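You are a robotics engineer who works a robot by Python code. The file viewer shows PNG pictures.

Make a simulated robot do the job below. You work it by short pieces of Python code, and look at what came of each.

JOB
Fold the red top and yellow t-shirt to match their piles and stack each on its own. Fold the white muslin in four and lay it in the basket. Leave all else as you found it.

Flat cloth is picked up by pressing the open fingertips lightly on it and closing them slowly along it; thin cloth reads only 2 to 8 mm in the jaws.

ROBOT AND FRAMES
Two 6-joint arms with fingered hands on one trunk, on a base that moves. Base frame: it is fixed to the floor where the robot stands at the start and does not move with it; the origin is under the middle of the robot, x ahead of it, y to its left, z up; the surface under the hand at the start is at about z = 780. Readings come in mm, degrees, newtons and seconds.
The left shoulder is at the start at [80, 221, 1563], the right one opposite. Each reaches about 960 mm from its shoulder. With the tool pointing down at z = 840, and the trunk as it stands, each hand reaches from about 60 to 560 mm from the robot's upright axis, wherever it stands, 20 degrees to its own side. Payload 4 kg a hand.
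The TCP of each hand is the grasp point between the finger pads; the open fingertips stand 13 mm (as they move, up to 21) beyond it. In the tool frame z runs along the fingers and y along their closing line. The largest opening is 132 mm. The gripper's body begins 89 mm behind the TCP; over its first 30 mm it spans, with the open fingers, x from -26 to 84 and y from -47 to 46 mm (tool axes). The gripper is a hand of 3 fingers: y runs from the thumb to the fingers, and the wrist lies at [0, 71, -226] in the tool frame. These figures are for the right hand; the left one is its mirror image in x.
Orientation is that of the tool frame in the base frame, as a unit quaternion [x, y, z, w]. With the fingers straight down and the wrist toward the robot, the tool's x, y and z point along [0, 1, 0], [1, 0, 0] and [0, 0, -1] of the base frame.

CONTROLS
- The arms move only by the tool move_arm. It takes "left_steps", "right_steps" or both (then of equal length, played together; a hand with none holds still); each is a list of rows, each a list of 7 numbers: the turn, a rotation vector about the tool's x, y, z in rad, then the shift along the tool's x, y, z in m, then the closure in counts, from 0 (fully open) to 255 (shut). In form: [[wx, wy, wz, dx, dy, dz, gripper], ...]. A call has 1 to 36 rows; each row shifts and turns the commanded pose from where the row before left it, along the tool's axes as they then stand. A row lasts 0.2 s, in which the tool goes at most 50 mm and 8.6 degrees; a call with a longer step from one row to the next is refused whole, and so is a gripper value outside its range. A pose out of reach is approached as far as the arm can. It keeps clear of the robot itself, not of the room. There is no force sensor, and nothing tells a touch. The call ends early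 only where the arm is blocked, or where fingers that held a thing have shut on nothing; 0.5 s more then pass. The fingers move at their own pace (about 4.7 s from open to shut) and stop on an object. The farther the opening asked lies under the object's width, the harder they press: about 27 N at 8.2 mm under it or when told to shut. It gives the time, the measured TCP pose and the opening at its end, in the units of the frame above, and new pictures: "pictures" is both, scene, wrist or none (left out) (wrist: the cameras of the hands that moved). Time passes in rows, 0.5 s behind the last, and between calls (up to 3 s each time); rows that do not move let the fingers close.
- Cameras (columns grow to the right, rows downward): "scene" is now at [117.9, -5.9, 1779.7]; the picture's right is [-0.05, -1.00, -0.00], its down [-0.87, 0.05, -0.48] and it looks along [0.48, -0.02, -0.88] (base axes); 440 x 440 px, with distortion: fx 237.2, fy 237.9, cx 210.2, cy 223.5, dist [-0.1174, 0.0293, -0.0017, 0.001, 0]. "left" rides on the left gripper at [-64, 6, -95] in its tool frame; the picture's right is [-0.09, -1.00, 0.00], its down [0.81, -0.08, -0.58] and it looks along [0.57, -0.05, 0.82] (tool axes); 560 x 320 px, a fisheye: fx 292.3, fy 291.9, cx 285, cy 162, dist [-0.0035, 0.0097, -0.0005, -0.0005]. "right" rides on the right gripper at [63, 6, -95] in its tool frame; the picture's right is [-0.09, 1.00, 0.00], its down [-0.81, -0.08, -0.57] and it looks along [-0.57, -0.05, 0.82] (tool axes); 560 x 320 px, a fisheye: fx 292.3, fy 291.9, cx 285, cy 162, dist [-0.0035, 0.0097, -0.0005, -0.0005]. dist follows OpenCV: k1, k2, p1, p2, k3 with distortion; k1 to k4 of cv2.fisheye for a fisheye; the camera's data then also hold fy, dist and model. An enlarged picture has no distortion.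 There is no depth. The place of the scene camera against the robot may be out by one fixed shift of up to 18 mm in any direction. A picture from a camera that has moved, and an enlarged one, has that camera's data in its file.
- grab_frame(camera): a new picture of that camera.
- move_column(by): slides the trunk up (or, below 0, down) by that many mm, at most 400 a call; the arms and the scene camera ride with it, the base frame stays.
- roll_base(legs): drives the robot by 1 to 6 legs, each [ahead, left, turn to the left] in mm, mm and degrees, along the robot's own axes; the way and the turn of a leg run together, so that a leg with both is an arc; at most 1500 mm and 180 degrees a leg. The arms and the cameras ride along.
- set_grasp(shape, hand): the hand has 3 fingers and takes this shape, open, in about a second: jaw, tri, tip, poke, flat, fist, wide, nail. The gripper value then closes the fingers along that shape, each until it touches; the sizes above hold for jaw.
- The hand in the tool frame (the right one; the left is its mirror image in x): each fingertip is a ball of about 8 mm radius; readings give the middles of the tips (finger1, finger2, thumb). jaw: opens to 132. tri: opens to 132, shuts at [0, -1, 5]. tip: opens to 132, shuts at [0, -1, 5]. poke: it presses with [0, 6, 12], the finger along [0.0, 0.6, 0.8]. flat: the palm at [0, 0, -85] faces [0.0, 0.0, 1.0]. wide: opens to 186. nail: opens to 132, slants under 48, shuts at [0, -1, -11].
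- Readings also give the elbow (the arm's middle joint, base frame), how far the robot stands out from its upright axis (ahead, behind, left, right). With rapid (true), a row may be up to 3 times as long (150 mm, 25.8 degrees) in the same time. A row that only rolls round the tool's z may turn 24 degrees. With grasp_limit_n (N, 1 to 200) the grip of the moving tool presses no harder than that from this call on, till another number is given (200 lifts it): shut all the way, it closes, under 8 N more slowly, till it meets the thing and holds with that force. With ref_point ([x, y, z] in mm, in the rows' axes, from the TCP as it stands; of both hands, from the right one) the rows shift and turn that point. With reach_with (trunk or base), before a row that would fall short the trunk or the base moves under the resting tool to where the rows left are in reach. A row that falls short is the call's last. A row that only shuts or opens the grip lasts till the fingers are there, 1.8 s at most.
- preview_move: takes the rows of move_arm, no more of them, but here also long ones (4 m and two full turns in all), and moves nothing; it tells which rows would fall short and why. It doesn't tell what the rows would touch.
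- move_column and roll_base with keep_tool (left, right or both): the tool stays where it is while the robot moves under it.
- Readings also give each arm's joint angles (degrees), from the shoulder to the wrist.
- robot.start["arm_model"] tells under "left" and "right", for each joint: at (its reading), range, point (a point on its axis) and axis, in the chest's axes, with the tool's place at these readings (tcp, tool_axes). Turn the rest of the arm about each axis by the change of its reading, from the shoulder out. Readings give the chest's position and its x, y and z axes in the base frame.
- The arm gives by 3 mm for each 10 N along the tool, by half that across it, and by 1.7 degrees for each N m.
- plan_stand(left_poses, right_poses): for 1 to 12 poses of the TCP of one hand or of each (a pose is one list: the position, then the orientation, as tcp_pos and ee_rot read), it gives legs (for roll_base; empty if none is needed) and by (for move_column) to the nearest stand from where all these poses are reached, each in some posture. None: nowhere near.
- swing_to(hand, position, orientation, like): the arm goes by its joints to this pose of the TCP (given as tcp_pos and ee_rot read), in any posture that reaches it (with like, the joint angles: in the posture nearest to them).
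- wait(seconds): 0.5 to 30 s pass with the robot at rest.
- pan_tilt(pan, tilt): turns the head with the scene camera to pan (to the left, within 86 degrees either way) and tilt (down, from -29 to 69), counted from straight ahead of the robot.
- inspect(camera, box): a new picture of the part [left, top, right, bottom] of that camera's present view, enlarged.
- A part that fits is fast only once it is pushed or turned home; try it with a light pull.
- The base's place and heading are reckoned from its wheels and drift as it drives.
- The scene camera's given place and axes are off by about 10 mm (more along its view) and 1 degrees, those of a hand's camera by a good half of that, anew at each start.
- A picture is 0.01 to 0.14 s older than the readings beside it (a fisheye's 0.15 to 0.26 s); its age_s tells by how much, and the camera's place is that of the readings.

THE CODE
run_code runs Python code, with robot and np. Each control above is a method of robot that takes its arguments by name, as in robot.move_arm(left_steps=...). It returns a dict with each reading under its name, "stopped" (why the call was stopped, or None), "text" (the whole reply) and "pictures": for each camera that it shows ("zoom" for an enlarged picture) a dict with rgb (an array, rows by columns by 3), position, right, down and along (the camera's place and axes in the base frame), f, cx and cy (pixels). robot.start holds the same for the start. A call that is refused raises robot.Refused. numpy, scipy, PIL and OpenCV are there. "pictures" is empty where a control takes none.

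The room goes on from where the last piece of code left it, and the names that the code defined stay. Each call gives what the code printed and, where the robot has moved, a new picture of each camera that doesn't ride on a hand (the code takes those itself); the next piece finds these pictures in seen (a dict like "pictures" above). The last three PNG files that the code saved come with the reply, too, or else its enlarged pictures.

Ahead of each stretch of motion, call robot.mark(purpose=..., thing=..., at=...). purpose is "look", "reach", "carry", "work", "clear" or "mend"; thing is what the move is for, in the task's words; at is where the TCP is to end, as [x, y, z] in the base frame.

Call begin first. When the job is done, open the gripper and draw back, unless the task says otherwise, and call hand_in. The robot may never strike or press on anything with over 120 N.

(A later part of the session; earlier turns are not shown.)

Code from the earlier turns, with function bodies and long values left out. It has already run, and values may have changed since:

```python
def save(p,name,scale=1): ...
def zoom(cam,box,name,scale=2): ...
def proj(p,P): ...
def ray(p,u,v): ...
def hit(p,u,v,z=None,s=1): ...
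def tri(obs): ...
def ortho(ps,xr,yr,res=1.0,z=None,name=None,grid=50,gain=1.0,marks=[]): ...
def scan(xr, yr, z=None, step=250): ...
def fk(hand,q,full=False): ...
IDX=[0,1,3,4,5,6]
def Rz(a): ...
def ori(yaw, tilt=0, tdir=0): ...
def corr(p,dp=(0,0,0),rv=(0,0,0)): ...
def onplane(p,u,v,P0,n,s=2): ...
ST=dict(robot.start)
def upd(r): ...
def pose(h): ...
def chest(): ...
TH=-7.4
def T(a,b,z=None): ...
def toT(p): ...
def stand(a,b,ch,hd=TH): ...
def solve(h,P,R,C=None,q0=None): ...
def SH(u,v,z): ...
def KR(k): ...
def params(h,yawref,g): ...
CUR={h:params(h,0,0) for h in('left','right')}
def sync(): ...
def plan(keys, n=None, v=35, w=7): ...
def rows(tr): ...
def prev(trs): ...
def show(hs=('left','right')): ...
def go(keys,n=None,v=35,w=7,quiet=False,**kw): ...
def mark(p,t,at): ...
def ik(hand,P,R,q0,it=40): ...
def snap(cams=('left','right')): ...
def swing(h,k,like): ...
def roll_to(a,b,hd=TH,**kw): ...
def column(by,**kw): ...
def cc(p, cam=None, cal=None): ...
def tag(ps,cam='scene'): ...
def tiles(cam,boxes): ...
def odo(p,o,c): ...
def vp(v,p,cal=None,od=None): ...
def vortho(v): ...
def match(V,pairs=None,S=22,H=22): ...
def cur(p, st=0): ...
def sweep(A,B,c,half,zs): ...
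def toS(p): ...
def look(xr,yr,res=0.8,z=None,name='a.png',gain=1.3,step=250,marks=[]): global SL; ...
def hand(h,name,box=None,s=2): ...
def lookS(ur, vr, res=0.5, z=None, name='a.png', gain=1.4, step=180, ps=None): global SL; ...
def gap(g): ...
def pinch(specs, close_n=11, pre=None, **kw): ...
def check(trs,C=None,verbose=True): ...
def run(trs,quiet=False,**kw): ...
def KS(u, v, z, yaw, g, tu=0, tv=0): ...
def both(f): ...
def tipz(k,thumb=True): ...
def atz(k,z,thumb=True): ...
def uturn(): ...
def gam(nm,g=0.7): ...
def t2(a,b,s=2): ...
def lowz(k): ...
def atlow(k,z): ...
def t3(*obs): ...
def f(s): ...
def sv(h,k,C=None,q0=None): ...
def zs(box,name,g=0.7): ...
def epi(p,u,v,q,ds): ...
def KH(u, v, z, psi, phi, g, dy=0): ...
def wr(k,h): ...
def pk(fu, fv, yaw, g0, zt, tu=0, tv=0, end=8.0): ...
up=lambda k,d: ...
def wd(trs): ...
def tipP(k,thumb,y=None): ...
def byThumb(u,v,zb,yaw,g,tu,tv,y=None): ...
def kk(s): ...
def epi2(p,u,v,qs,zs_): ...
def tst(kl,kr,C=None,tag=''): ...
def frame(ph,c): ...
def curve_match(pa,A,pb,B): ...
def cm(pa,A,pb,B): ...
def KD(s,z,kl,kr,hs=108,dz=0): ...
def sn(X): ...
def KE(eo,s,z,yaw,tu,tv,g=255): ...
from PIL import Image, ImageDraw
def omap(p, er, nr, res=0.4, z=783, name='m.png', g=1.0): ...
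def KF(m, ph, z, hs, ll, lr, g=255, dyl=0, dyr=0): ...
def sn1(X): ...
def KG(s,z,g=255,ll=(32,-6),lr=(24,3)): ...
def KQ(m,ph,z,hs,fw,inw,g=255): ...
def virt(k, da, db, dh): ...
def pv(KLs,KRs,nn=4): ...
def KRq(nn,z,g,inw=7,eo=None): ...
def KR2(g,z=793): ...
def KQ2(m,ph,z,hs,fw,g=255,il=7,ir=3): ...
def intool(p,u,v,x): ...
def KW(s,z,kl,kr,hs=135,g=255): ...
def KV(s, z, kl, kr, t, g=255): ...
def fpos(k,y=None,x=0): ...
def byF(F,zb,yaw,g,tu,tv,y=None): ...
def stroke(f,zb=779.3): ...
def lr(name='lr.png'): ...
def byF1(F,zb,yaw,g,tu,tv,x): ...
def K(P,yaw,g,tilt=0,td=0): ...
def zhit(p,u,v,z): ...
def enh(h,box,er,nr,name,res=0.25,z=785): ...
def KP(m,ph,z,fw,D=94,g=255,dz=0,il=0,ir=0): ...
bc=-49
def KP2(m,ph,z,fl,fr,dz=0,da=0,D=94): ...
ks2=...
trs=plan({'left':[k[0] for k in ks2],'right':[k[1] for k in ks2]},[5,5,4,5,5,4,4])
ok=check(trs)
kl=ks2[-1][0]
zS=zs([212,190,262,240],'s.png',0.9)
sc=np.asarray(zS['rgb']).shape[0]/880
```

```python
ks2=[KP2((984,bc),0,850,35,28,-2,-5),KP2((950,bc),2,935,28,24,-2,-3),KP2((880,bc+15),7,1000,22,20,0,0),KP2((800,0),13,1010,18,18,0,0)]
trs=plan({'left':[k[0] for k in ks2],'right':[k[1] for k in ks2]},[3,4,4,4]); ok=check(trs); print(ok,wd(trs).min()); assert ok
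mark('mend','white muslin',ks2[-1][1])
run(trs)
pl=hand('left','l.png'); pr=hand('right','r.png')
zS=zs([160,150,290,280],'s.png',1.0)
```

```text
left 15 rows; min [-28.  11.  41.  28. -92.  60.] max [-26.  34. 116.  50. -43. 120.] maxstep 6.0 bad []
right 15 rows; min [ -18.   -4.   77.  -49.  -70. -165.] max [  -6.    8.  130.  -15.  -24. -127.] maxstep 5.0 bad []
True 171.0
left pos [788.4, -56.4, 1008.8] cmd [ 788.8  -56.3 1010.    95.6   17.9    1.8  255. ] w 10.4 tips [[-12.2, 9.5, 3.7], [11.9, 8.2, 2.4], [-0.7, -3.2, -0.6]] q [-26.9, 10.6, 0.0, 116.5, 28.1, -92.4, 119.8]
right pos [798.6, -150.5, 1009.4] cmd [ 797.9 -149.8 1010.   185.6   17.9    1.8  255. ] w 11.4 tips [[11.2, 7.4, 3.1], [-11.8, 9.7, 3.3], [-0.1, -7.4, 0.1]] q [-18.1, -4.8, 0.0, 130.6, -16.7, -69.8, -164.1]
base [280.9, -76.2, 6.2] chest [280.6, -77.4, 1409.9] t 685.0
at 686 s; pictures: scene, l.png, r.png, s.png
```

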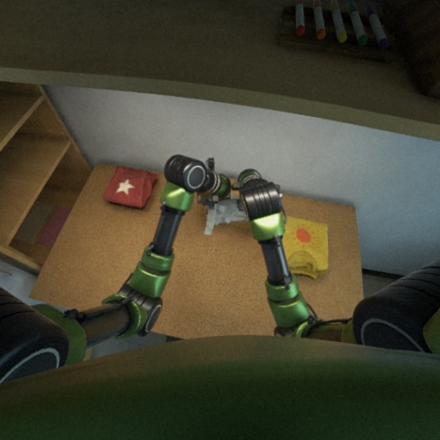

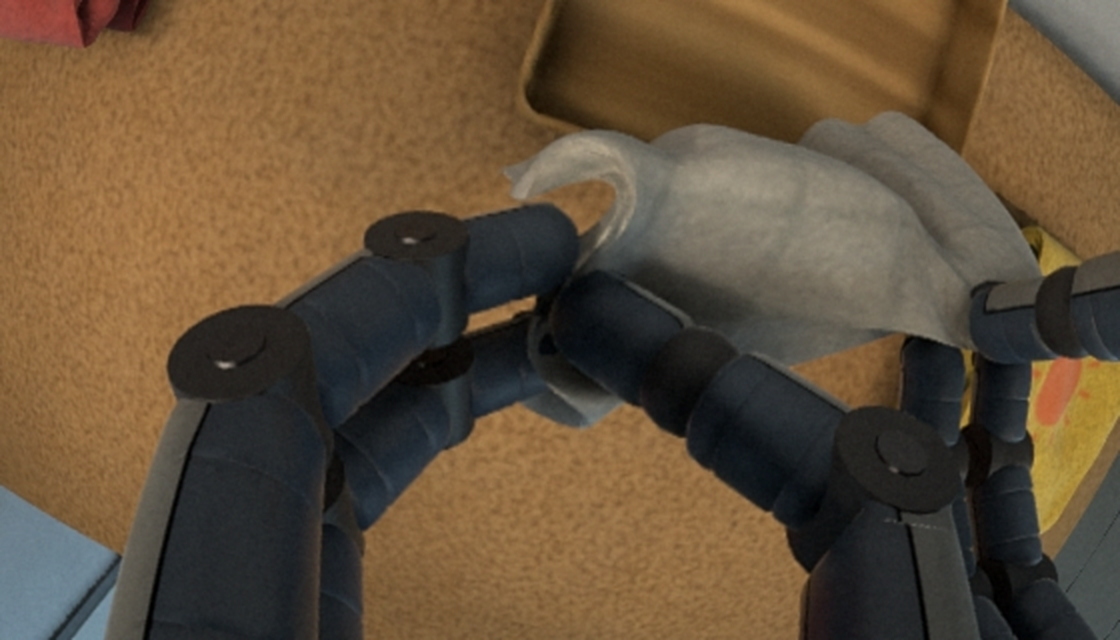

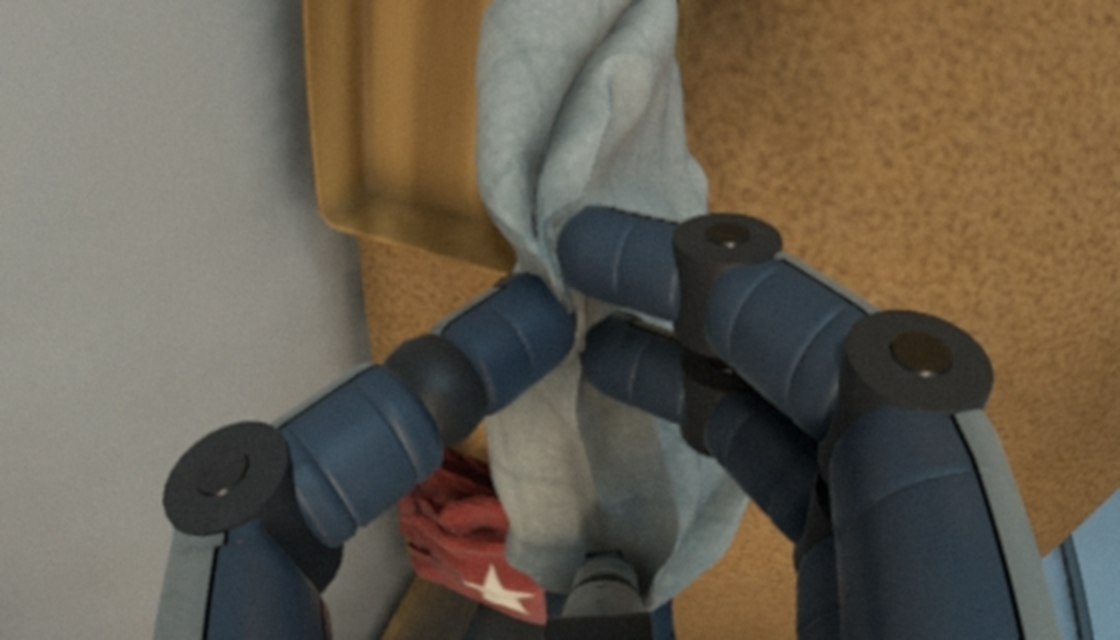

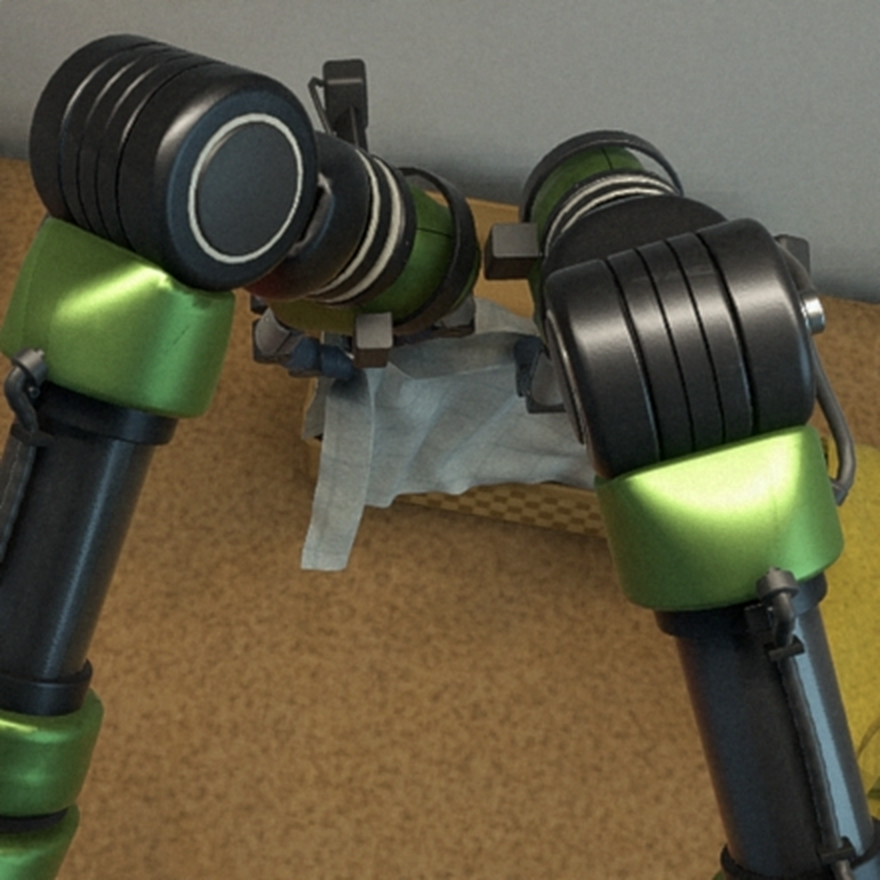

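```python
HD=ST['robot x, y, heading'][2]
c,e,n=frame(-57,(615,240))
for st in[(100,100,1410),(140,100,1410),(100,160,1410),(140,180,1410),(140,140,1460)]:
    C=stand(*st,HD); print(st)
    tst(KE(140,0,794,123,0,0,180),KE(-140,0,794,123,0,0,180),C,' pinch1')
    tst(KE(140,-70,975,123,15,0),KE(-140,-70,975,123,15,0),C,' lift1')
    tst(KE(140,85,800,123,*(-28*n)),KE(-140,85,800,123,*(-28*n)),C,' lay1')
    tst(KE(0,-60,794,33,0,0,180),KE(0,60,794,213,0,0,180),C,' pinch2')
    tst(KE(0,-60,794,-147,0,0,180),None,C,' pinch2b')
```

```text
(100, 100, 1410)
 pinch1 l q[-10, 34, 45, 39, -63, 106] e0.1 w[694.0, 376.0],1020 | r q[-41, 1, 92, -38, -106, -76] e0.1 w[459.0, 223.0],1020 280
 lift1 l q[-2, 19, 97, 40, -85, 114] e0.0 w[598.0, 434.0],1183 | r q[-56, 0, 118, 124, 115, 99] e44.3 w[364.0, 282.0],1183 280
 lay1 l q[-24, 56, 8, 13, -49, 125] e45.1 w[802.0, 209.0],1033 | r q[-10, -2, 98, -12, -94, -100] e0.0 w[568.0, 56.0],1033 280
 pinch2 l q[-15, 22, 64, 24, -115, 40] e17.5 w[642.0, 329.0],1020 | r q[-23, 8, 84, -6, -52, -172] e12.6 w[588.0, 151.0],1020 186
 pinch2b l q[-25, 4, 89, -30, -66, -129] e0.0 w[523.0, 252.0],1020 
(140, 100, 1410)
 pinch1 l q[-9, 25, 60, 37, -68, 110] e0.0 w[694.0, 376.0],1020 | r q[-46, -2, 96, -38, -110, -72] e0.0 w[459.0, 223.0],1020 280
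 lift1 l q[-1, 13, 105, 40, -87, 115] e0.2 w[598.0, 434.0],1183 | r q[-60, -4, 122, 126, 115, 103] e58.9 w[364.0, 282.0],1183 280
 lay1 l q[-25, 52, 17, 10, -58, 129] e23.6 w[802.0, 209.0],1033 | r q[-13, -8, 103, -12, -95, -97] e0.0 w[568.0, 56.0],1033 280
 pinch2 l q[-15, 12, 77, 25, -115, 42] e28.1 w[642.0, 329.0],1020 | r q[-25, 3, 90, -5, -53, -172] e4.4 w[588.0, 151.0],1020 186
 pinch2b l q[-27, -2, 96, -30, -67, -129] e0.0 w[523.0, 252.0],1020 
(100, 160, 1410)
 pinch1 l q[-16, 33, 46, 37, -60, 111] e0.1 w[694.0, 376.0],1020 | r q[-35, -6, 100, -39, -103, -81] e0.0 w[459.0, 223.0],1020 280
 lift1 l q[-9, 18, 98, 36, -81, 120] e0.0 w[598.0, 434.0],1183 | r q[-52, -7, 126, -56, -115, -84] e36.1 w[364.0, 282.0],1183 280
 lay1 l q[-29, 56, 10, 11, -49, 130] e53.8 w[802.0, 209.0],1033 | r q[-1, -5, 101, -11, -92, -109] e0.1 w[568.0, 56.0],1033 280
 pinch2 l q[-21, 23, 63, 28, -115, 46] e4.2 w[642.0, 329.0],1020 | r q[-13, 3, 90, 5, -53, 172] e2.1 w[588.0, 151.0],1020 186
 pinch2b l q[-33, 6, 86, -33, -69, -122] e0.1 w[523.0, 252.0],1020 
(140, 180, 1410)
 pinch1 l q[-18, 25, 60, 35, -63, 117] e0.0 w[694.0, 376.0],1020 | r q[-38, -12, 105, -39, -105, -78] e0.1 w[459.0, 223.0],1020 280
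 lift1 l q[-11, 12, 107, 35, -82, 123] e0.0 w[598.0, 434.0],1183 | r q[-55, -14, 133, -54, -115, -80] e47.4 w[364.0, 282.0],1183 280
 lay1 l q[-32, 56, 8, 10, -52, 135] e36.0 w[802.0, 209.0],1033 | r q[0, -12, 107, -11, -92, -110] e0.1 w[568.0, 56.0],1033 280
 pinch2 l q[-24, 15, 73, 30, -115, 51] e9.3 w[642.0, 329.0],1020 | r q[-13, -4, 97, 6, -54, 172] e2.5 w[588.0, 151.0],1020 186
 pinch2b l q[-38, 2, 92, -35, -73, -118] e0.1 w[523.0, 252.0],1020 
(140, 140, 1460)
 pinch1 l q[-14, 28, 47, 40, -57, 106] e0.0 w[694.0, 376.0],1020 | r q[-42, -6, 92, -37, -101, -69] e0.0 w[459.0, 223.0],1020 280
 lift1 l q[-6, 10, 100, 38, -78, 114] e0.0 w[598.0, 434.0],1183 | r q[-59, -9, 120, -51, -115, -72] e38.3 w[364.0, 282.0],1183 280
 lay1 l q[-28, 48, 15, 13, -47, 127] e45.5 w[802.0, 209.0],1033 | r q[-7, -9, 97, -12, -85, -102] e0.0 w[568.0, 56.0],1033 280
 pinch2 l q[-19, 17, 63, 26, -112, 41] e0.0 w[642.0, 329.0],1020 | r q[-17, 0, 85, 7, -45, 172] e13.3 w[588.0, 151.0],1020 186
 pinch2b l q[-33, 0, 85, -35, -63, -118] e0.1 w[523.0, 252.0],1020
at 686 s; pictures: none, as the robot has not moved
```

```python
def U(a): return np.array([np.cos(np.radians(a)),np.sin(np.radians(a))])
def ev(h,keys,C,q0):
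    q=np.array(q0,float); out=[]; worst=1e9
    for i in range(len(keys)):
        ks_=[keys[0]] if i==0 else np.linspace(keys[i-1],keys[i],4)[1:]
        for k in ks_:
            q,er=ik(h,C[1].T@(k[:3]-C[0]),C[1].T@KR(k),q)
            m=min(114-abs(q[5]),q[3]-27,140-q[3],169-abs(q[6]),160-abs(q[4]))-(er if er>1 else 0); worst=min(worst,m)
        out.append(q[IDX].astype(int).tolist())
    return round(worst),out
def fold1(M0,ps0,M1,ps1,sg,yl,yr,hi=20):
    # pinch at M0 (hold line azimuth ps0); strip centre M1, line ps1; sg=+1 lay toward +n (far right), -1 toward near left
    e0=U(ps0); e1=U(ps1); n1=U(ps1-90); o={}
    for h,s_,y in(('left',1,yl),('right',-1,yr)):
        P0=np.array(M0)+s_*138*e0; P1=np.array(M1)+s_*138*e1
        o[h]=[KS(*P0,794,ps0+y,180),KS(*P0,965,ps0+y,255,hi,0),KS(*(P1-sg*85*n1),960,ps1+y,255,hi,0),KS(*(P1+sg*10*n1),880,ps1+y,255,*(-sg*14*n1+[hi/2,0])),KS(*(P1+sg*70*n1),802,ps1+y,255,*(-sg*(26 if sg<0 else 15)*n1))]
    return o
Q0={('left',90):[-10,10,0,80,38,-70,130],('left',-90):[-15,20,0,70,0,-100,-10],('right',90):[-25,0,0,90,-35,-80,-110],('right',-90):[-15,0,0,90,25,-100,40]}
for st in[(100,150,1410),(150,150,1410),(150,150,1480),(200,150,1480),(150,220,1480)]:
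    C=stand(*st,TH)
    for sg in(1,-1):
        s=''
        for h in('left','right'):
            for y in(90,-90):
                o=fold1((610,190),75,(665,215),45,sg,y,y); w,qs=ev(h,o[h],C,Q0[(h,y)]); s+=f' {h[0]}{y}:{w}'
        print(st,sg,s)
```

```text
(100, 150, 1410) 1  l90:-30 l-90:-168 r90:10 r-90:-65
(100, 150, 1410) -1  l90:1 l-90:-168 r90:13 r-90:-65
(150, 150, 1410) 1  l90:0 l-90:-81 r90:4 r-90:-63
(150, 150, 1410) -1  l90:0 l-90:-81 r90:7 r-90:-63
(150, 150, 1480) 1  l90:-23 l-90:-97 r90:11 r-90:-33
(150, 150, 1480) -1  l90:2 l-90:-50 r90:15 r-90:-33
(200, 150, 1480) 1  l90:0 l-90:-79 r90:4 r-90:-28
(200, 150, 1480) -1  l90:0 l-90:-50 r90:9 r-90:-28
(150, 220, 1480) 1  l90:-43 l-90:-108 r90:14 r-90:-40
(150, 220, 1480) -1  l90:-25 l-90:-52 r90:14 r-90:-40
at 686 s; pictures: none, as the robot has not moved
```

```python
mark('mend','white muslin',SH(607,20,1010))
r=roll_to(100,150,TH)
print(toS(CUR['left']),toS(CUR['right']),CUR)
zS=zs([130,150,300,320],'s.png',1.0)
```

```text
roll None [116.3, 136.2, -8.4] [ 97.8 150. ]
[609.4 108.6] [608.2  13.9] {'left': array([ 618.3       ,   29.2       , 1008.8       ,   81.17590078,   17.68243542,   -2.6336335 ,  255.        ]), 'right': array([ 604.9       ,  -64.5       , 1009.1       ,  171.37874835,   17.82388477,   -2.73040848,  255.        ])}
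at 689 s; pictures: scene, s.png
```

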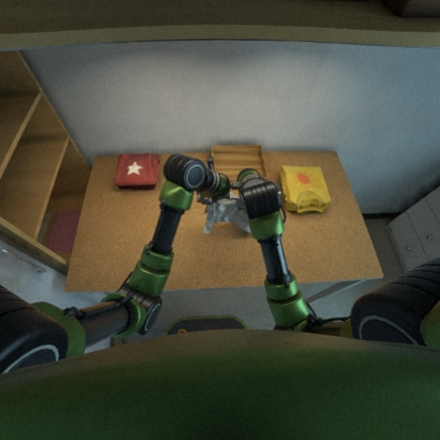

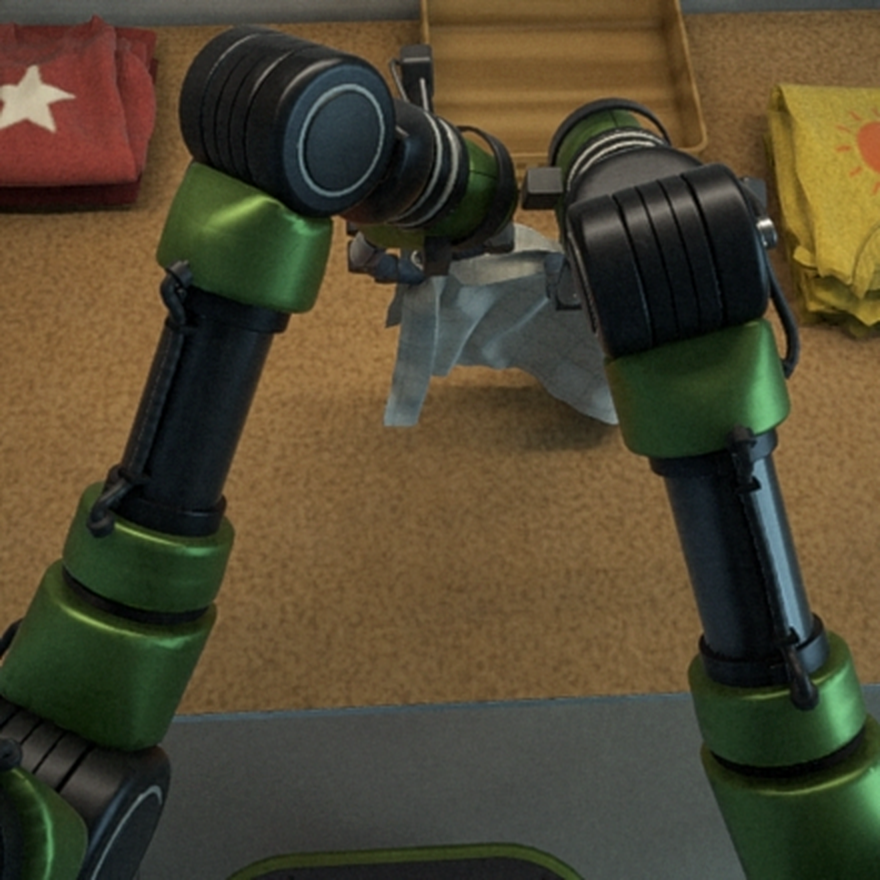

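```python
ks2=[KP2((622,100),0,955,17,17),KP2((668,170),0,880,16,16),KP2((718,218),0,828,15,15),KP2((745,240),0,804,14,14)]
a_,b_=ks2[-1]
o1=(a_.copy(),b_.copy()); o1[0][6]=o1[1][6]=205; o1[0][2]+=2; o1[1][2]+=2
ks2+=[o1,(KS(725,295,850,100,190,12,0),KS(722,175,850,180,190,12,0)),(KS(690,360,915,125,180,8,0),KS(690,20,915,175,180,8,0))]
trs=plan({'left':[k[0] for k in ks2],'right':[k[1] for k in ks2]},[4,5,4,3,5,3,6]); ok=check(trs); print(ok,wd(trs).min()); assert ok
mark('mend','white muslin',ks2[3][1])
run(trs)
pl=hand('left','l.png'); pr=hand('right','r.png')
zS=zs([150,170,270,290],'s.png',1.0)
```

```text
left 30 rows; min [-27.   7.  67.  28. -92.  81.] max [  7.  21. 115.  41. -77. 120.] maxstep 6.0 bad []
right 30 rows; min [ -32.   -4.   60.  -39.  -70. -165.] max [ -14.   24.  130.  -14.  -41. -129.] maxstep 7.0 bad []
True 179.0
left pos [730.4, 268.5, 914.9] cmd [730.6 268.1 915.  117.6   7.9  -1.  180. ] w 37.0 tips [[-11.8, 26.6, 6.7], [11.9, 26.6, 4.2], [0.7, -27.3, 4.7]] q [7.5, 10.1, 0.0, 100.8, 35.9, -82.6, 120.2]
right pos [686.4, -67.7, 914.9] cmd [686.8 -69.  915.  167.6   7.9  -1.  180. ] w 36.7 tips [[12.3, 27.1, 5.7], [-11.7, 27.6, 5.4], [-0.3, -27.9, 4.4]] q [-14.7, 7.7, 0.0, 103.1, -15.1, -64.7, -160.1]
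base [116.4, 136.2, -8.4] chest [121.1, 135.1, 1409.9] t 697.0
at 697 s; pictures: scene, l.png, r.png, s.png
```

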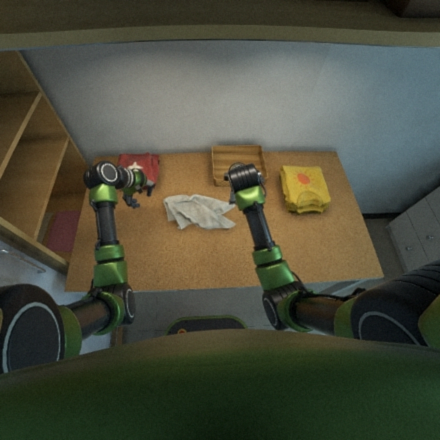

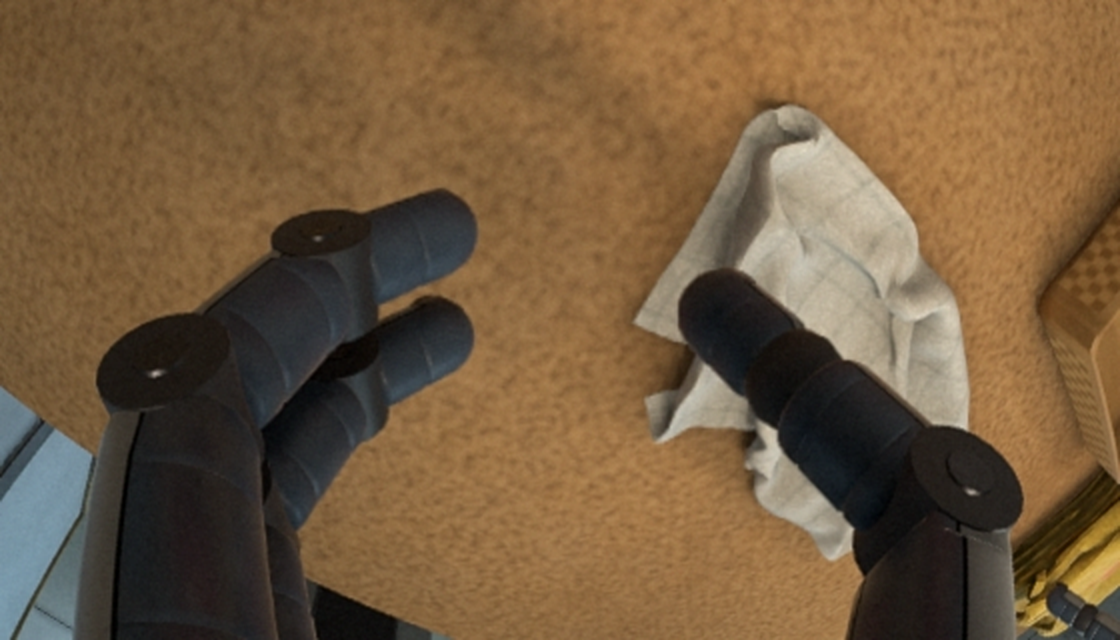

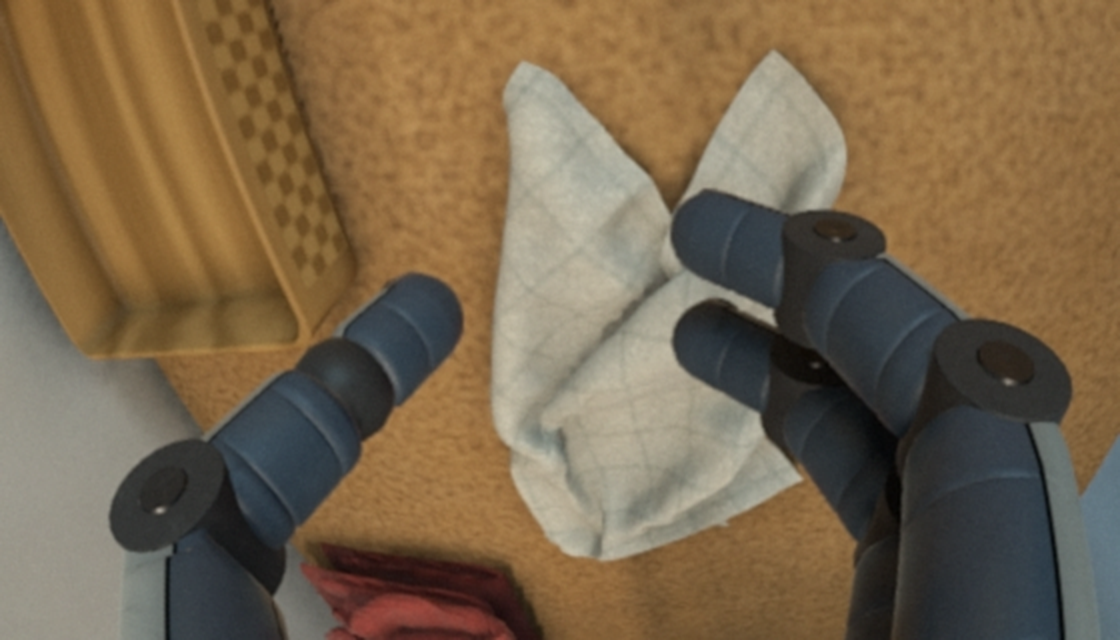

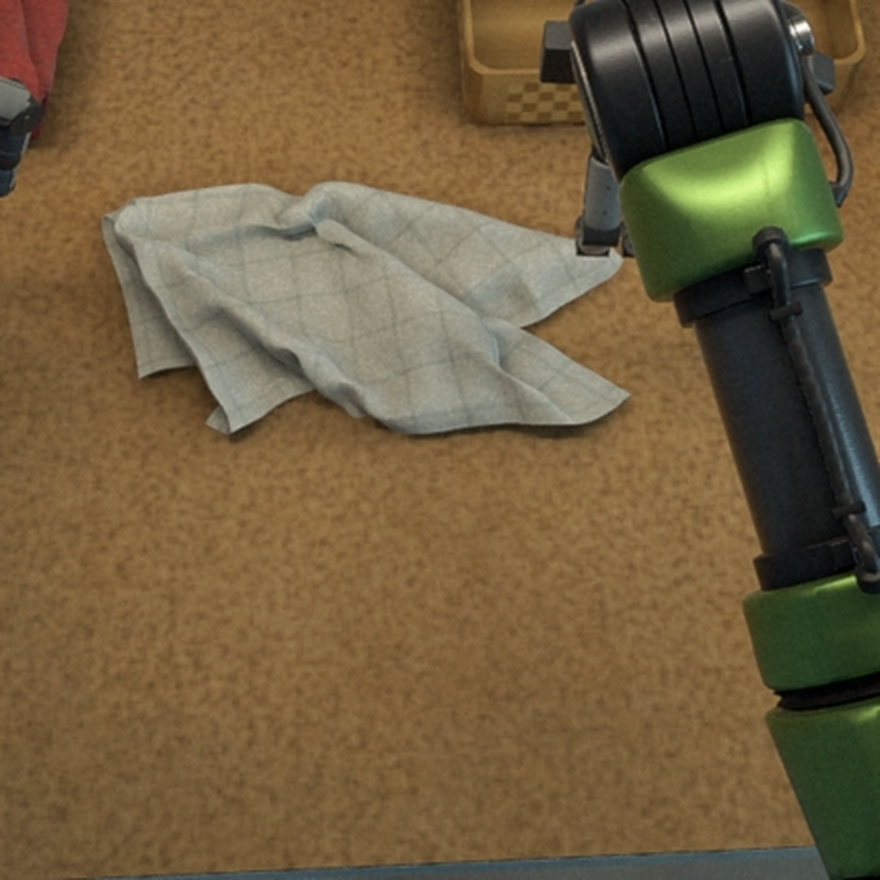

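```python
c,e,n=frame(0,(0,0)); print(c,e,n)
z1=zs([160,190,240,240],'s.png',1.0)
omap(z1,(-40,340),(540,800),0.4,783,'m.png',1.1)
zl=hand('left','l.png',[300,130,420,250],1); gam('l.png',0.9)
omap(pr,(-40,340),(540,800),0.4,783,'m2.png',1.0)
```

```text
[0. 0.] [-0.  1.] [1. 0.]
at 697 s; pictures: m.png, l.png, m2.png
```

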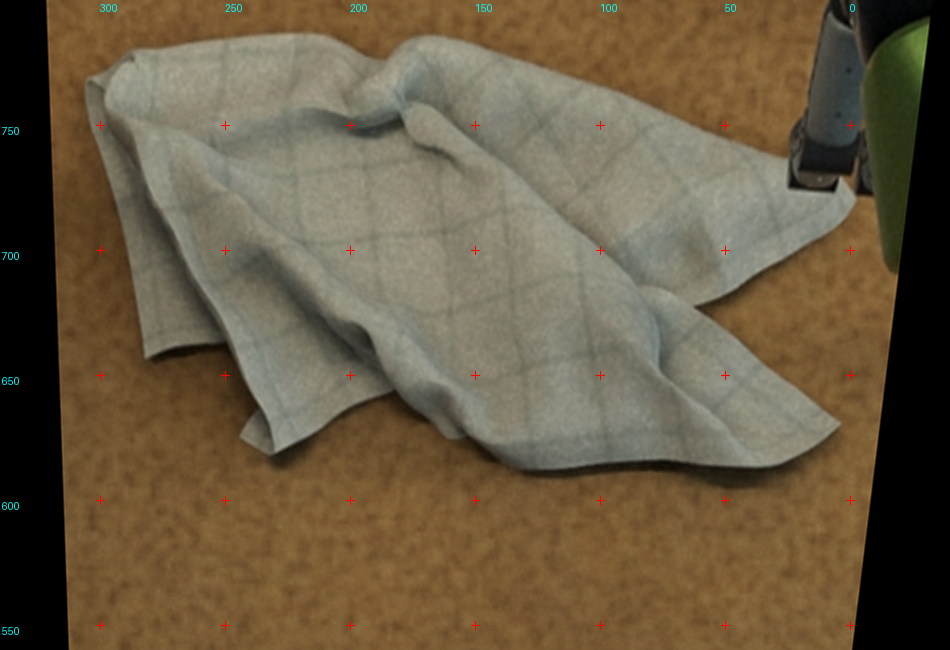

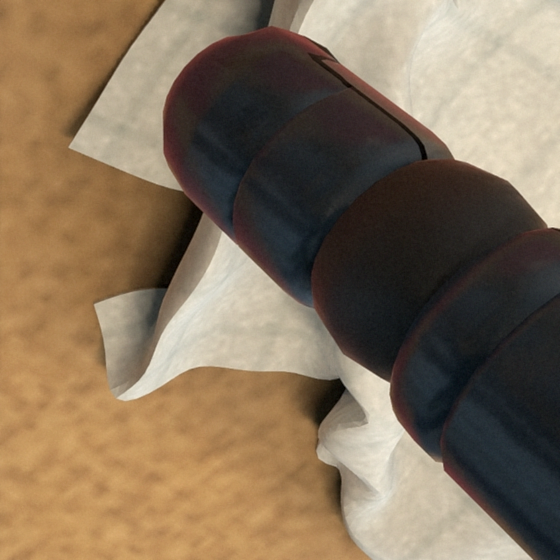

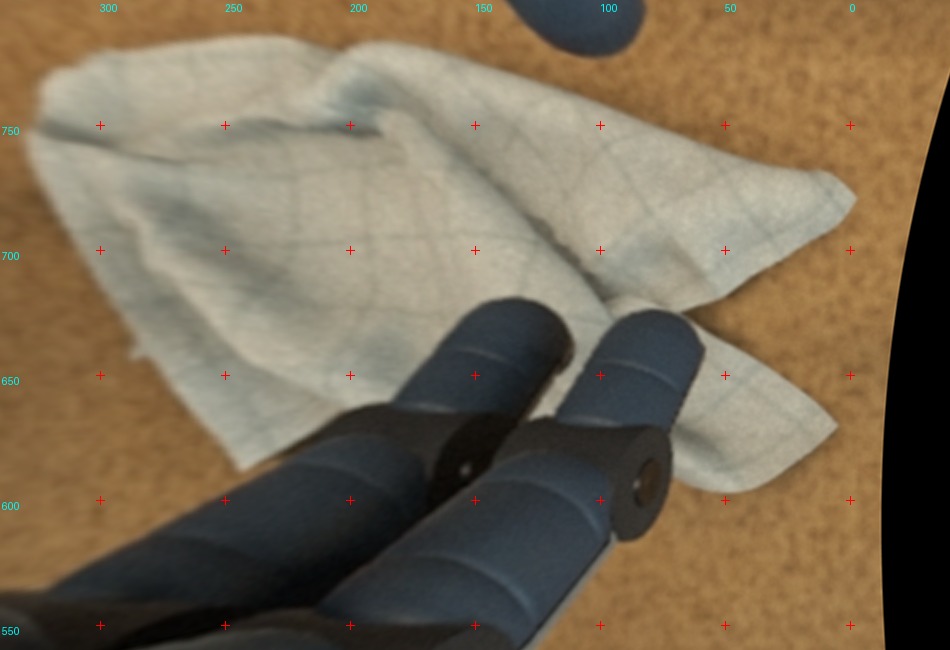

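```python
kl0=atz(KS(637,230,794,112,197),779.3); kr0=atz(KS(641,46,794,52,190),779.3)
KL=[KS(660,290,870,116,195,3,0),up(kl0,34)]
KRr=[KS(660,30,880,100,186,4,0),up(kr0,34)]
trs=plan({'left':KL,'right':KRr},w=8); ok=check(trs); print(ok,wd(trs)); assert ok
mark('reach','white muslin',kr0)
run(trs)
pl=hand('left','l.png'); pr=hand('right','r.png')
def pads(k):
    y=gap(k[6])/2+8; R=KR(k); return [toS(k[:3]+R@np.array(p)) for p in[(-12,y,5),(12,y,5),(0,-y,4)]]
def omap2(p,er,nr,res,z,name,g,ks):
    omap(p,er,nr,res,z,name,g); I=Image.open(name).convert('RGB'); d=ImageDraw.Draw(I)
    for k in ks:
        for P in pads(k):
            E_,N_=(P-c)@e,(P-c)@n; u,v=(er[1]-E_)/res,(nr[1]-N_)/res; r_=4/res; d.ellipse([u-r_,v-r_,u+r_,v+r_],outline=(0,255,0))
    I.save(name)
omap2(pl,(160,300),(580,720),0.25,783,'l.png',0.9,[kl0]); omap2(pr,(-20,120),(580,720),0.25,783,'r.png',0.9,[kr0]); lr()
pl=hand('left','l2.png')
```

```text
left 18 rows; min [ -9.   8.  89.  34. -82. 119.] max [  7.  11. 100.  35. -76. 121.] maxstep 1.0 bad []
right 18 rows; min [ -21.    8.   62.  -42. -115. -161.] max [-14.  25. 102. -14. -65. -41.] maxstep 8.0 bad [(14, 0, 76, -115, -67), (15, 12, 73, -115, -60), (16, 21, 70, -115, -53), (17, 27, 66, -115, -46), (18, 31, 62, -115, -41)]
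False [393. 384. 374. 361. 347. 333. 318. 303. 289. 276. 265. 255. 245. 235. 226. 218. 213. 210. 208.]
Traceback (most recent call last):
  File "code294", line 5, in <module>
    trs=plan({'left':KL,'right':KRr},w=8); ok=check(trs); print(ok,wd(trs)); assert ok
                                                                                    ^^
AssertionError
at 697 s; pictures: none, as the robot has not moved
```

```python
def flatkeys(yl,yr,D=255):
    d=U(155); o={}
    for h,s_,y in(('left',1,yl),('right',-1,yr)):
        f=lambda t,z,l: KS(*(np.array([610,185])+t*d+s_*D/2*U(65)),z,y,255,*(-l*d))
        o[h]=[f(-40,950,25),f(-150,1110,50),f(-60,980,38),f(50,860,25),f(135,800,15)]
    return o
for ch in(1410,1450,1490):
    C=stand(98,150,ch,TH-1)
    print(ch,[(y,ev('right',[KS(641,46,794,y,190),KS(641,46,830,y,190)],C,[-20,10,0,70,-30,-100,-50])[0]) for y in(52,62,75,88)])
    o=flatkeys(100,80); print(' flat',ev('left',o['left'],C,Q0[('left',90)]),ev('right',o['right'],C,Q0[('right',90)]))
    o=fold1((610,185),65,(660,215),45,-1,90,90); print(' fold',ev('left',o['left'],C,Q0[('left',90)]),ev('right',o['right'],C,Q0[('right',90)]))
```

```text
1410 [(52, -35), (62, -21), (75, 0), (88, 6)]
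 flat (28, [[3, 8, 103, 50, -83, 96], [1, 18, 104, 60, -71, 91], [5, 5, 106, 58, -76, 87], [10, -5, 104, 54, -81, 82], [16, -11, 103, 49, -86, 79]]) (-32, [[-34, 4, 108, -56, -115, -64], [-30, 16, 111, -76, -108, -71], [-37, 5, 108, -66, -115, -60], [-45, -4, 103, -48, -115, -44], [-52, -7, 98, -34, -115, -34]])
 fold (13, [[-3, 6, 86, 16, -55, 154], [-4, -1, 118, 13, -59, 156], [-6, 22, 86, 24, -58, 134], [5, 10, 88, 47, -56, 116], [15, 7, 76, 65, -60, 97]]) (12, [[-28, -4, 98, -32, -70, -122], [-34, -11, 127, -43, -76, -123], [-29, 1, 115, -47, -84, -110], [-48, 0, 100, -61, -93, -92], [-58, 6, 78, -64, -99, -79]])
1450 [(52, -6), (62, 1), (75, 6), (88, 11)]
 flat (32, [[3, 6, 98, 51, -79, 91], [1, 15, 101, 62, -68, 86], [5, 4, 100, 60, -72, 82], [10, -5, 97, 55, -77, 76], [16, -10, 95, 50, -82, 74]]) (-15, [[-34, 4, 101, -54, -115, -59], [-30, 13, 107, -74, -106, -65], [-37, 4, 102, -63, -113, -53], [-46, -1, 94, -46, -115, -38], [-53, -3, 89, -32, -115, -29]])
 fold (15, [[-3, 7, 78, 17, -48, 151], [-4, -3, 113, 14, -53, 154], [-6, 21, 81, 26, -53, 130], [5, 10, 81, 50, -52, 110], [15, 9, 67, 69, -57, 89]]) (18, [[-28, -4, 91, -34, -64, -118], [-34, -12, 122, -45, -71, -118], [-29, 0, 110, -47, -80, -105], [-48, 0, 94, -61, -89, -87], [-58, 8, 69, -63, -96, -73]])
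1490 [(52, -1), (62, 5), (75, 12), (88, 18)]
 flat (36, [[3, 6, 92, 52, -75, 86], [1, 14, 96, 65, -65, 80], [5, 3, 94, 62, -69, 75], [10, -4, 89, 57, -73, 70], [16, -9, 87, 50, -77, 68]]) (0, [[-35, 5, 95, -52, -113, -53], [-30, 11, 103, -72, -104, -58], [-37, 3, 97, -61, -110, -47], [-46, 0, 86, -44, -113, -33], [-54, 0, 79, -31, -113, -24]])
 fold (17, [[-3, 8, 69, 19, -41, 148], [-4, -4, 107, 15, -46, 151], [-6, 21, 74, 29, -47, 127], [5, 11, 73, 55, -48, 103], [15, 12, 56, 74, -54, 80]]) (21, [[-28, -2, 82, -36, -58, -114], [-34, -14, 116, -47, -66, -112], [-29, -1, 104, -48, -75, -100], [-48, 0, 86, -61, -86, -81], [-58, 11, 57, -62, -92, -65]])
at 697 s; pictures: none, as the robot has not moved
```

```python
def flatR(yr,ls,D=255,ld=-25):
    d=U(155); f=lambda t,z,l: KS(*(np.array([610,185])+t*d-D/2*U(65)),z,yr,255,*(l*U(ld)))
    return [f(-40,950,ls[0]),f(-150,1110,ls[1]),f(-60,980,ls[2]),f(50,860,ls[3]),f(135,803,ls[4])]
C=stand(98,150,1490,TH-1)
for yr in(-10,20,45,70):
    for ld in(-25,0,15):
        print(yr,ld,ev('right',flatR(yr,(35,55,48,38,30),255,ld),C,[-30,0,0,90,-30,-100,-20]))
```

```text
-10 -25 (-12, [[-26, 2, 102, -3, -115, 37], [-22, 10, 112, -20, -115, 25], [-29, 0, 106, -13, -109, 38], [-39, -5, 96, -3, -99, 51], [-48, -7, 90, 5, -94, 59]])
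-10 0 (4, [[-18, -2, 108, 8, -108, 28], [-10, 6, 119, 4, -110, 18], [-19, -6, 114, 3, -97, 26], [-31, -13, 103, 6, -88, 38], [-43, -14, 96, 11, -85, 48]])
-10 15 (3, [[-13, -2, 108, 16, -108, 21], [-2, 6, 118, 20, -110, 13], [-10, -7, 114, 16, -97, 16], [-24, -15, 104, 15, -86, 27], [-37, -16, 97, 17, -82, 39]])
20 -25 (-26, [[-30, 1, 99, -21, -115, 10], [-26, 10, 108, -41, -115, -2], [-33, 2, 101, -31, -115, 13], [-44, -2, 90, -16, -111, 29], [-52, -3, 84, -5, -107, 38]])
20 0 (0, [[-24, 0, 106, -11, -113, 3], [-16, 7, 118, -17, -112, -7], [-25, -5, 112, -15, -103, 5], [-37, -10, 100, -9, -98, 20], [-48, -10, 93, -2, -97, 31]])
20 15 (2, [[-18, -2, 108, -3, -111, -2], [-7, 6, 119, -1, -111, -12], [-16, -6, 114, -3, -99, -3], [-30, -13, 103, -2, -93, 11], [-43, -13, 95, 1, -92, 23]])
45 -25 (-21, [[-34, 2, 97, -38, -115, -13], [-29, 12, 104, -58, -115, -26], [-37, 2, 98, -47, -115, -8], [-47, 0, 86, -31, -115, 8], [-56, 0, 79, -18, -113, 18]])
45 0 (2, [[-28, -1, 105, -27, -111, -17], [-20, 5, 117, -34, -106, -27], [-29, -5, 110, -32, -102, -12], [-42, -9, 98, -24, -101, 3], [-53, -8, 89, -15, -102, 14]])
45 15 (6, [[-23, -2, 108, -19, -108, -22], [-12, 4, 120, -18, -104, -32], [-21, -7, 114, -19, -96, -19], [-36, -12, 102, -18, -94, -3], [-49, -12, 94, -12, -96, 8]])
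70 -25 (-3, [[-37, 3, 94, -53, -114, -36], [-31, 10, 103, -71, -107, -46], [-40, 2, 95, -62, -111, -30], [-51, 0, 82, -46, -114, -12], [-60, 0, 75, -32, -115, -2]])
70 0 (9, [[-32, -2, 104, -42, -104, -36], [-23, 3, 116, -48, -96, -45], [-33, -6, 108, -47, -96, -29], [-47, -9, 95, -39, -100, -12], [-58, -8, 86, -29, -104, -2]])
70 15 (14, [[-27, -5, 108, -33, -99, -40], [-15, 1, 121, -31, -93, -49], [-26, -9, 113, -35, -88, -34], [-42, -13, 100, -33, -91, -17], [-55, -12, 92, -26, -97, -6]])
at 697 s; pictures: none, as the robot has not moved
```

```python
kl0=atz(KS(637,230,794,112,197),779.3); kr0=atz(KS(639,46,794,66,193),779.3)
mark('reach','white muslin',kr0)
column(80,keep_tool='both')
KL=[KS(660,290,870,116,195,3,0),up(kl0,34)]
KRr=[KS(660,30,880,110,186,4,0),up(kr0,34)]
trs=plan({'left':KL,'right':KRr},w=8); ok=check(trs); print(ok,wd(trs)); assert ok
run(trs)
pl=hand('left','l.png'); pr=hand('right','r.png')
def pads(k):
    y=gap(k[6])/2+8; R=KR(k); return [toS(k[:3]+R@np.array(p)) for p in[(-12,y,5),(12,y,5),(0,-y,4)]]
def omap2(p,er,nr,res,z,name,g,ks):
    omap(p,er,nr,res,z,name,g); I=Image.open(name).convert('RGB'); d=ImageDraw.Draw(I)
    for k in ks:
        for P in pads(k):
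            E_,N_=(P-c)@e,(P-c)@n; u,v=(er[1]-E_)/res,(nr[1]-N_)/res; r_=4/res; d.ellipse([u-r_,v-r_,u+r_,v+r_],outline=(0,255,0))
    I.save(name)
omap2(pl,(160,300),(580,720),0.25,783,'l.png',0.9,[kl0]); omap2(pr,(-20,120),(580,720),0.25,783,'r.png',0.9,[kr0]); lr()
pl=hand('left','l2.png'); pr=hand('right','r2.png')
```

```text
column None [121.2, 135.2, 1489.3]
left 17 rows; min [ -9.   9.  74.  37. -72. 111.] max [  7.  10.  88.  38. -65. 112.] maxstep 1.0 bad []
right 17 rows; min [ -22.    7.   49.  -41. -104. -156.] max [-14.  27.  91. -17. -52. -46.] maxstep 8.0 bad []
True [393. 384. 373. 360. 345. 329. 313. 298. 283. 269. 257. 245. 233. 221. 211. 203. 197. 194.]
left pos [662.3, 145.5, 825.6] cmd [661.3 146.  825.5 104.6   0.    0.  197. ] w 30.8 tips [[-12.4, 24.0, 5.4], [12.4, 23.6, 4.7], [0.4, -25.9, 3.6]] q [-9.0, 8.7, 0.0, 75.6, 36.9, -64.9, 111.8]
right pos [639.6, -36.9, 826.1] cmd [639.6 -36.7 825.5  58.6   0.    0.  193. ] w 31.9 tips [[12.4, 25.3, 5.4], [-12.1, 25.6, 6.0], [-0.1, -25.5, 3.6]] q [-21.4, 26.1, 0.0, 50.5, -28.6, -105.1, -46.2]
base [116.4, 136.2, -8.4] chest [121.6, 135.0, 1489.2] t 702.8
at 703 s; pictures: scene, lr.png, l2.png, r2.png
```

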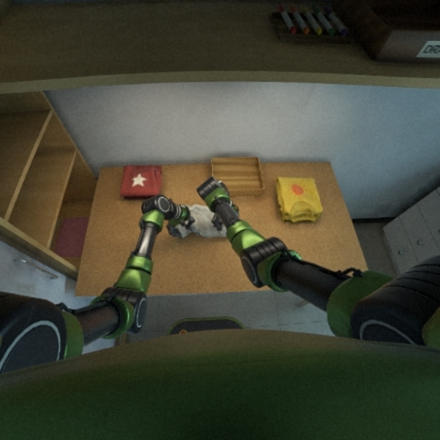

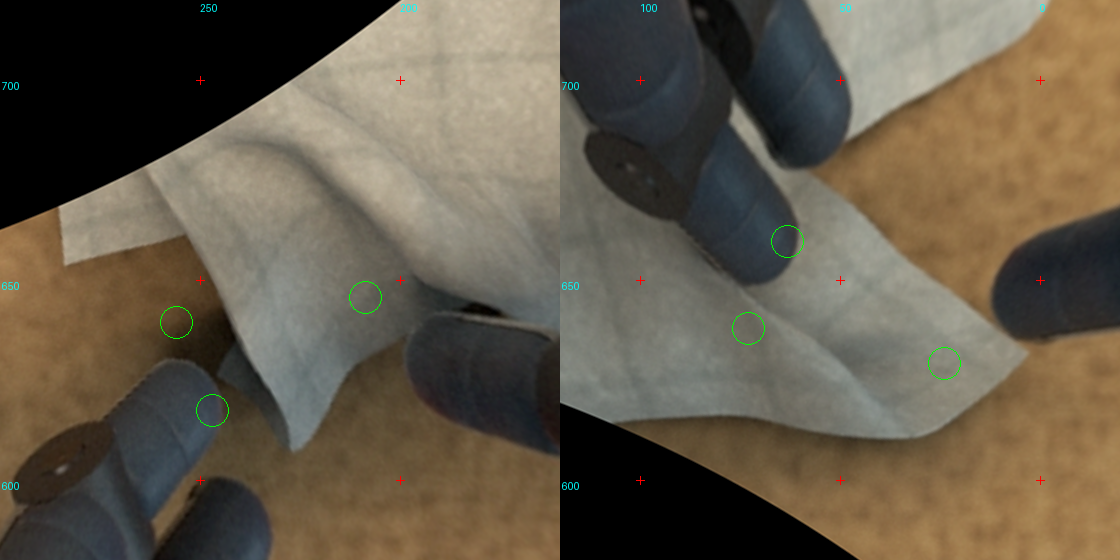

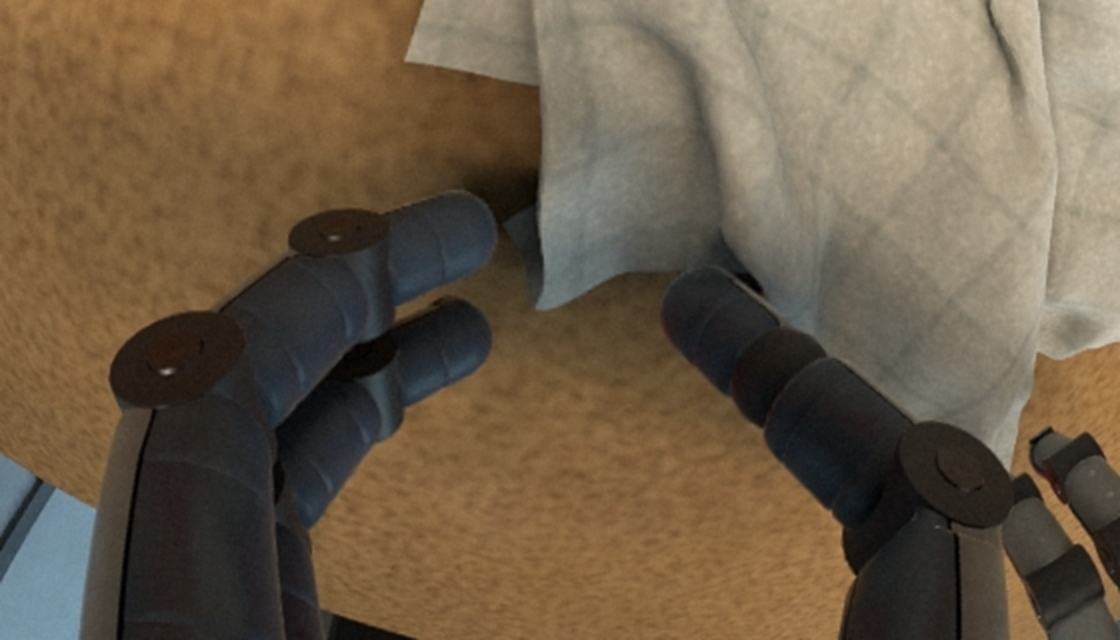

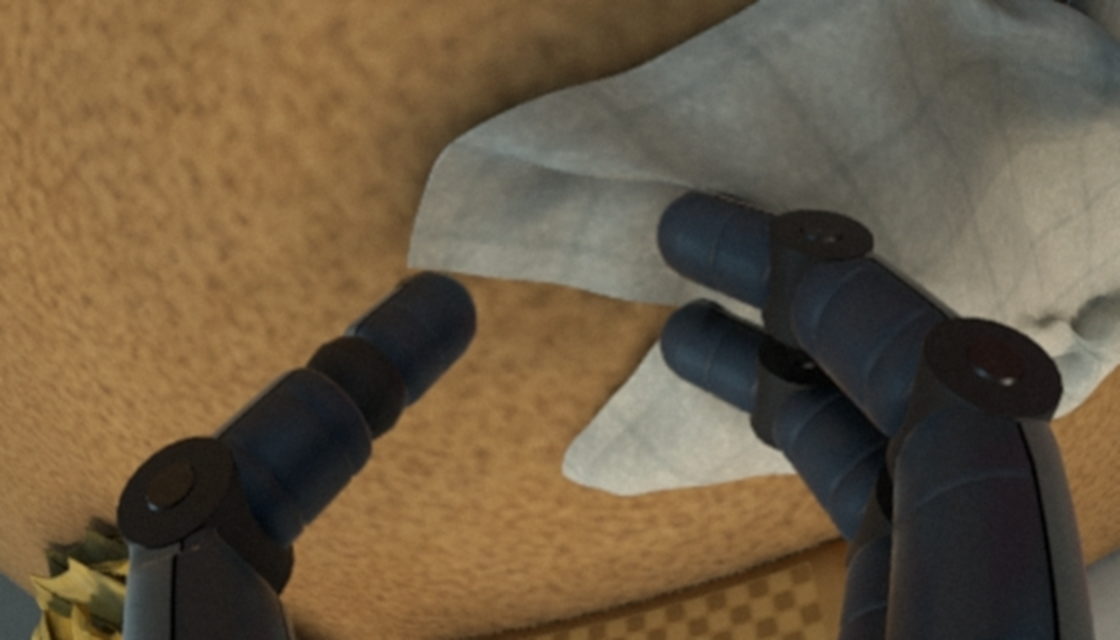

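```python
kl0=atz(KS(642,232,794,112,197),779.3); kr0=atz(KS(639,43,794,66,193),779.2)
def shut(k): k=k.copy(); k[6]=255; k[2]+=0.2; return k
KL=[kl0,kl0,shut(kl0),shut(kl0),up(shut(kl0),35)]; KRr=[kr0,kr0,shut(kr0),shut(kr0),up(shut(kr0),35)]
trs=plan({'left':KL,'right':KRr},[4,1,9,2,4]); assert check(trs)
run(trs)
pl=hand('left','l.png'); pr=hand('right','r.png')
```

```text
left 20 rows; min [ -9.  10.  65.  37. -65. 107.] max [ -9.  12.  74.  39. -60. 112.] maxstep 3.0 bad []
right 20 rows; min [ -21.   27.   36.  -28. -104.  -46.] max [-21.  31.  50. -28. -96. -42.] maxstep 5.0 bad []
left pos [667.5, 146.6, 827.0] cmd [666.5 147.4 826.7 104.6   0.    0.  255. ] w 8.6 tips [[-11.3, 5.6, 1.8], [11.9, 7.1, 3.2], [0.9, -5.4, -0.3]] q [-8.6, 9.4, 0.0, 74.9, 37.0, -65.1, 111.5]
right pos [639.7, -39.7, 826.5] cmd [639.2 -39.7 826.6  58.6   0.    0.  255. ] w 6.3 tips [[12.2, 2.0, 1.6], [-11.4, 5.4, 1.8], [0.7, -1.6, -1.3]] q [-21.0, 25.9, 0.0, 50.9, -28.5, -105.2, -46.3]
base [116.4, 136.2, -8.4] chest [121.8, 135.0, 1489.2] t 708.7
at 709 s; pictures: scene, l.png, r.png
```

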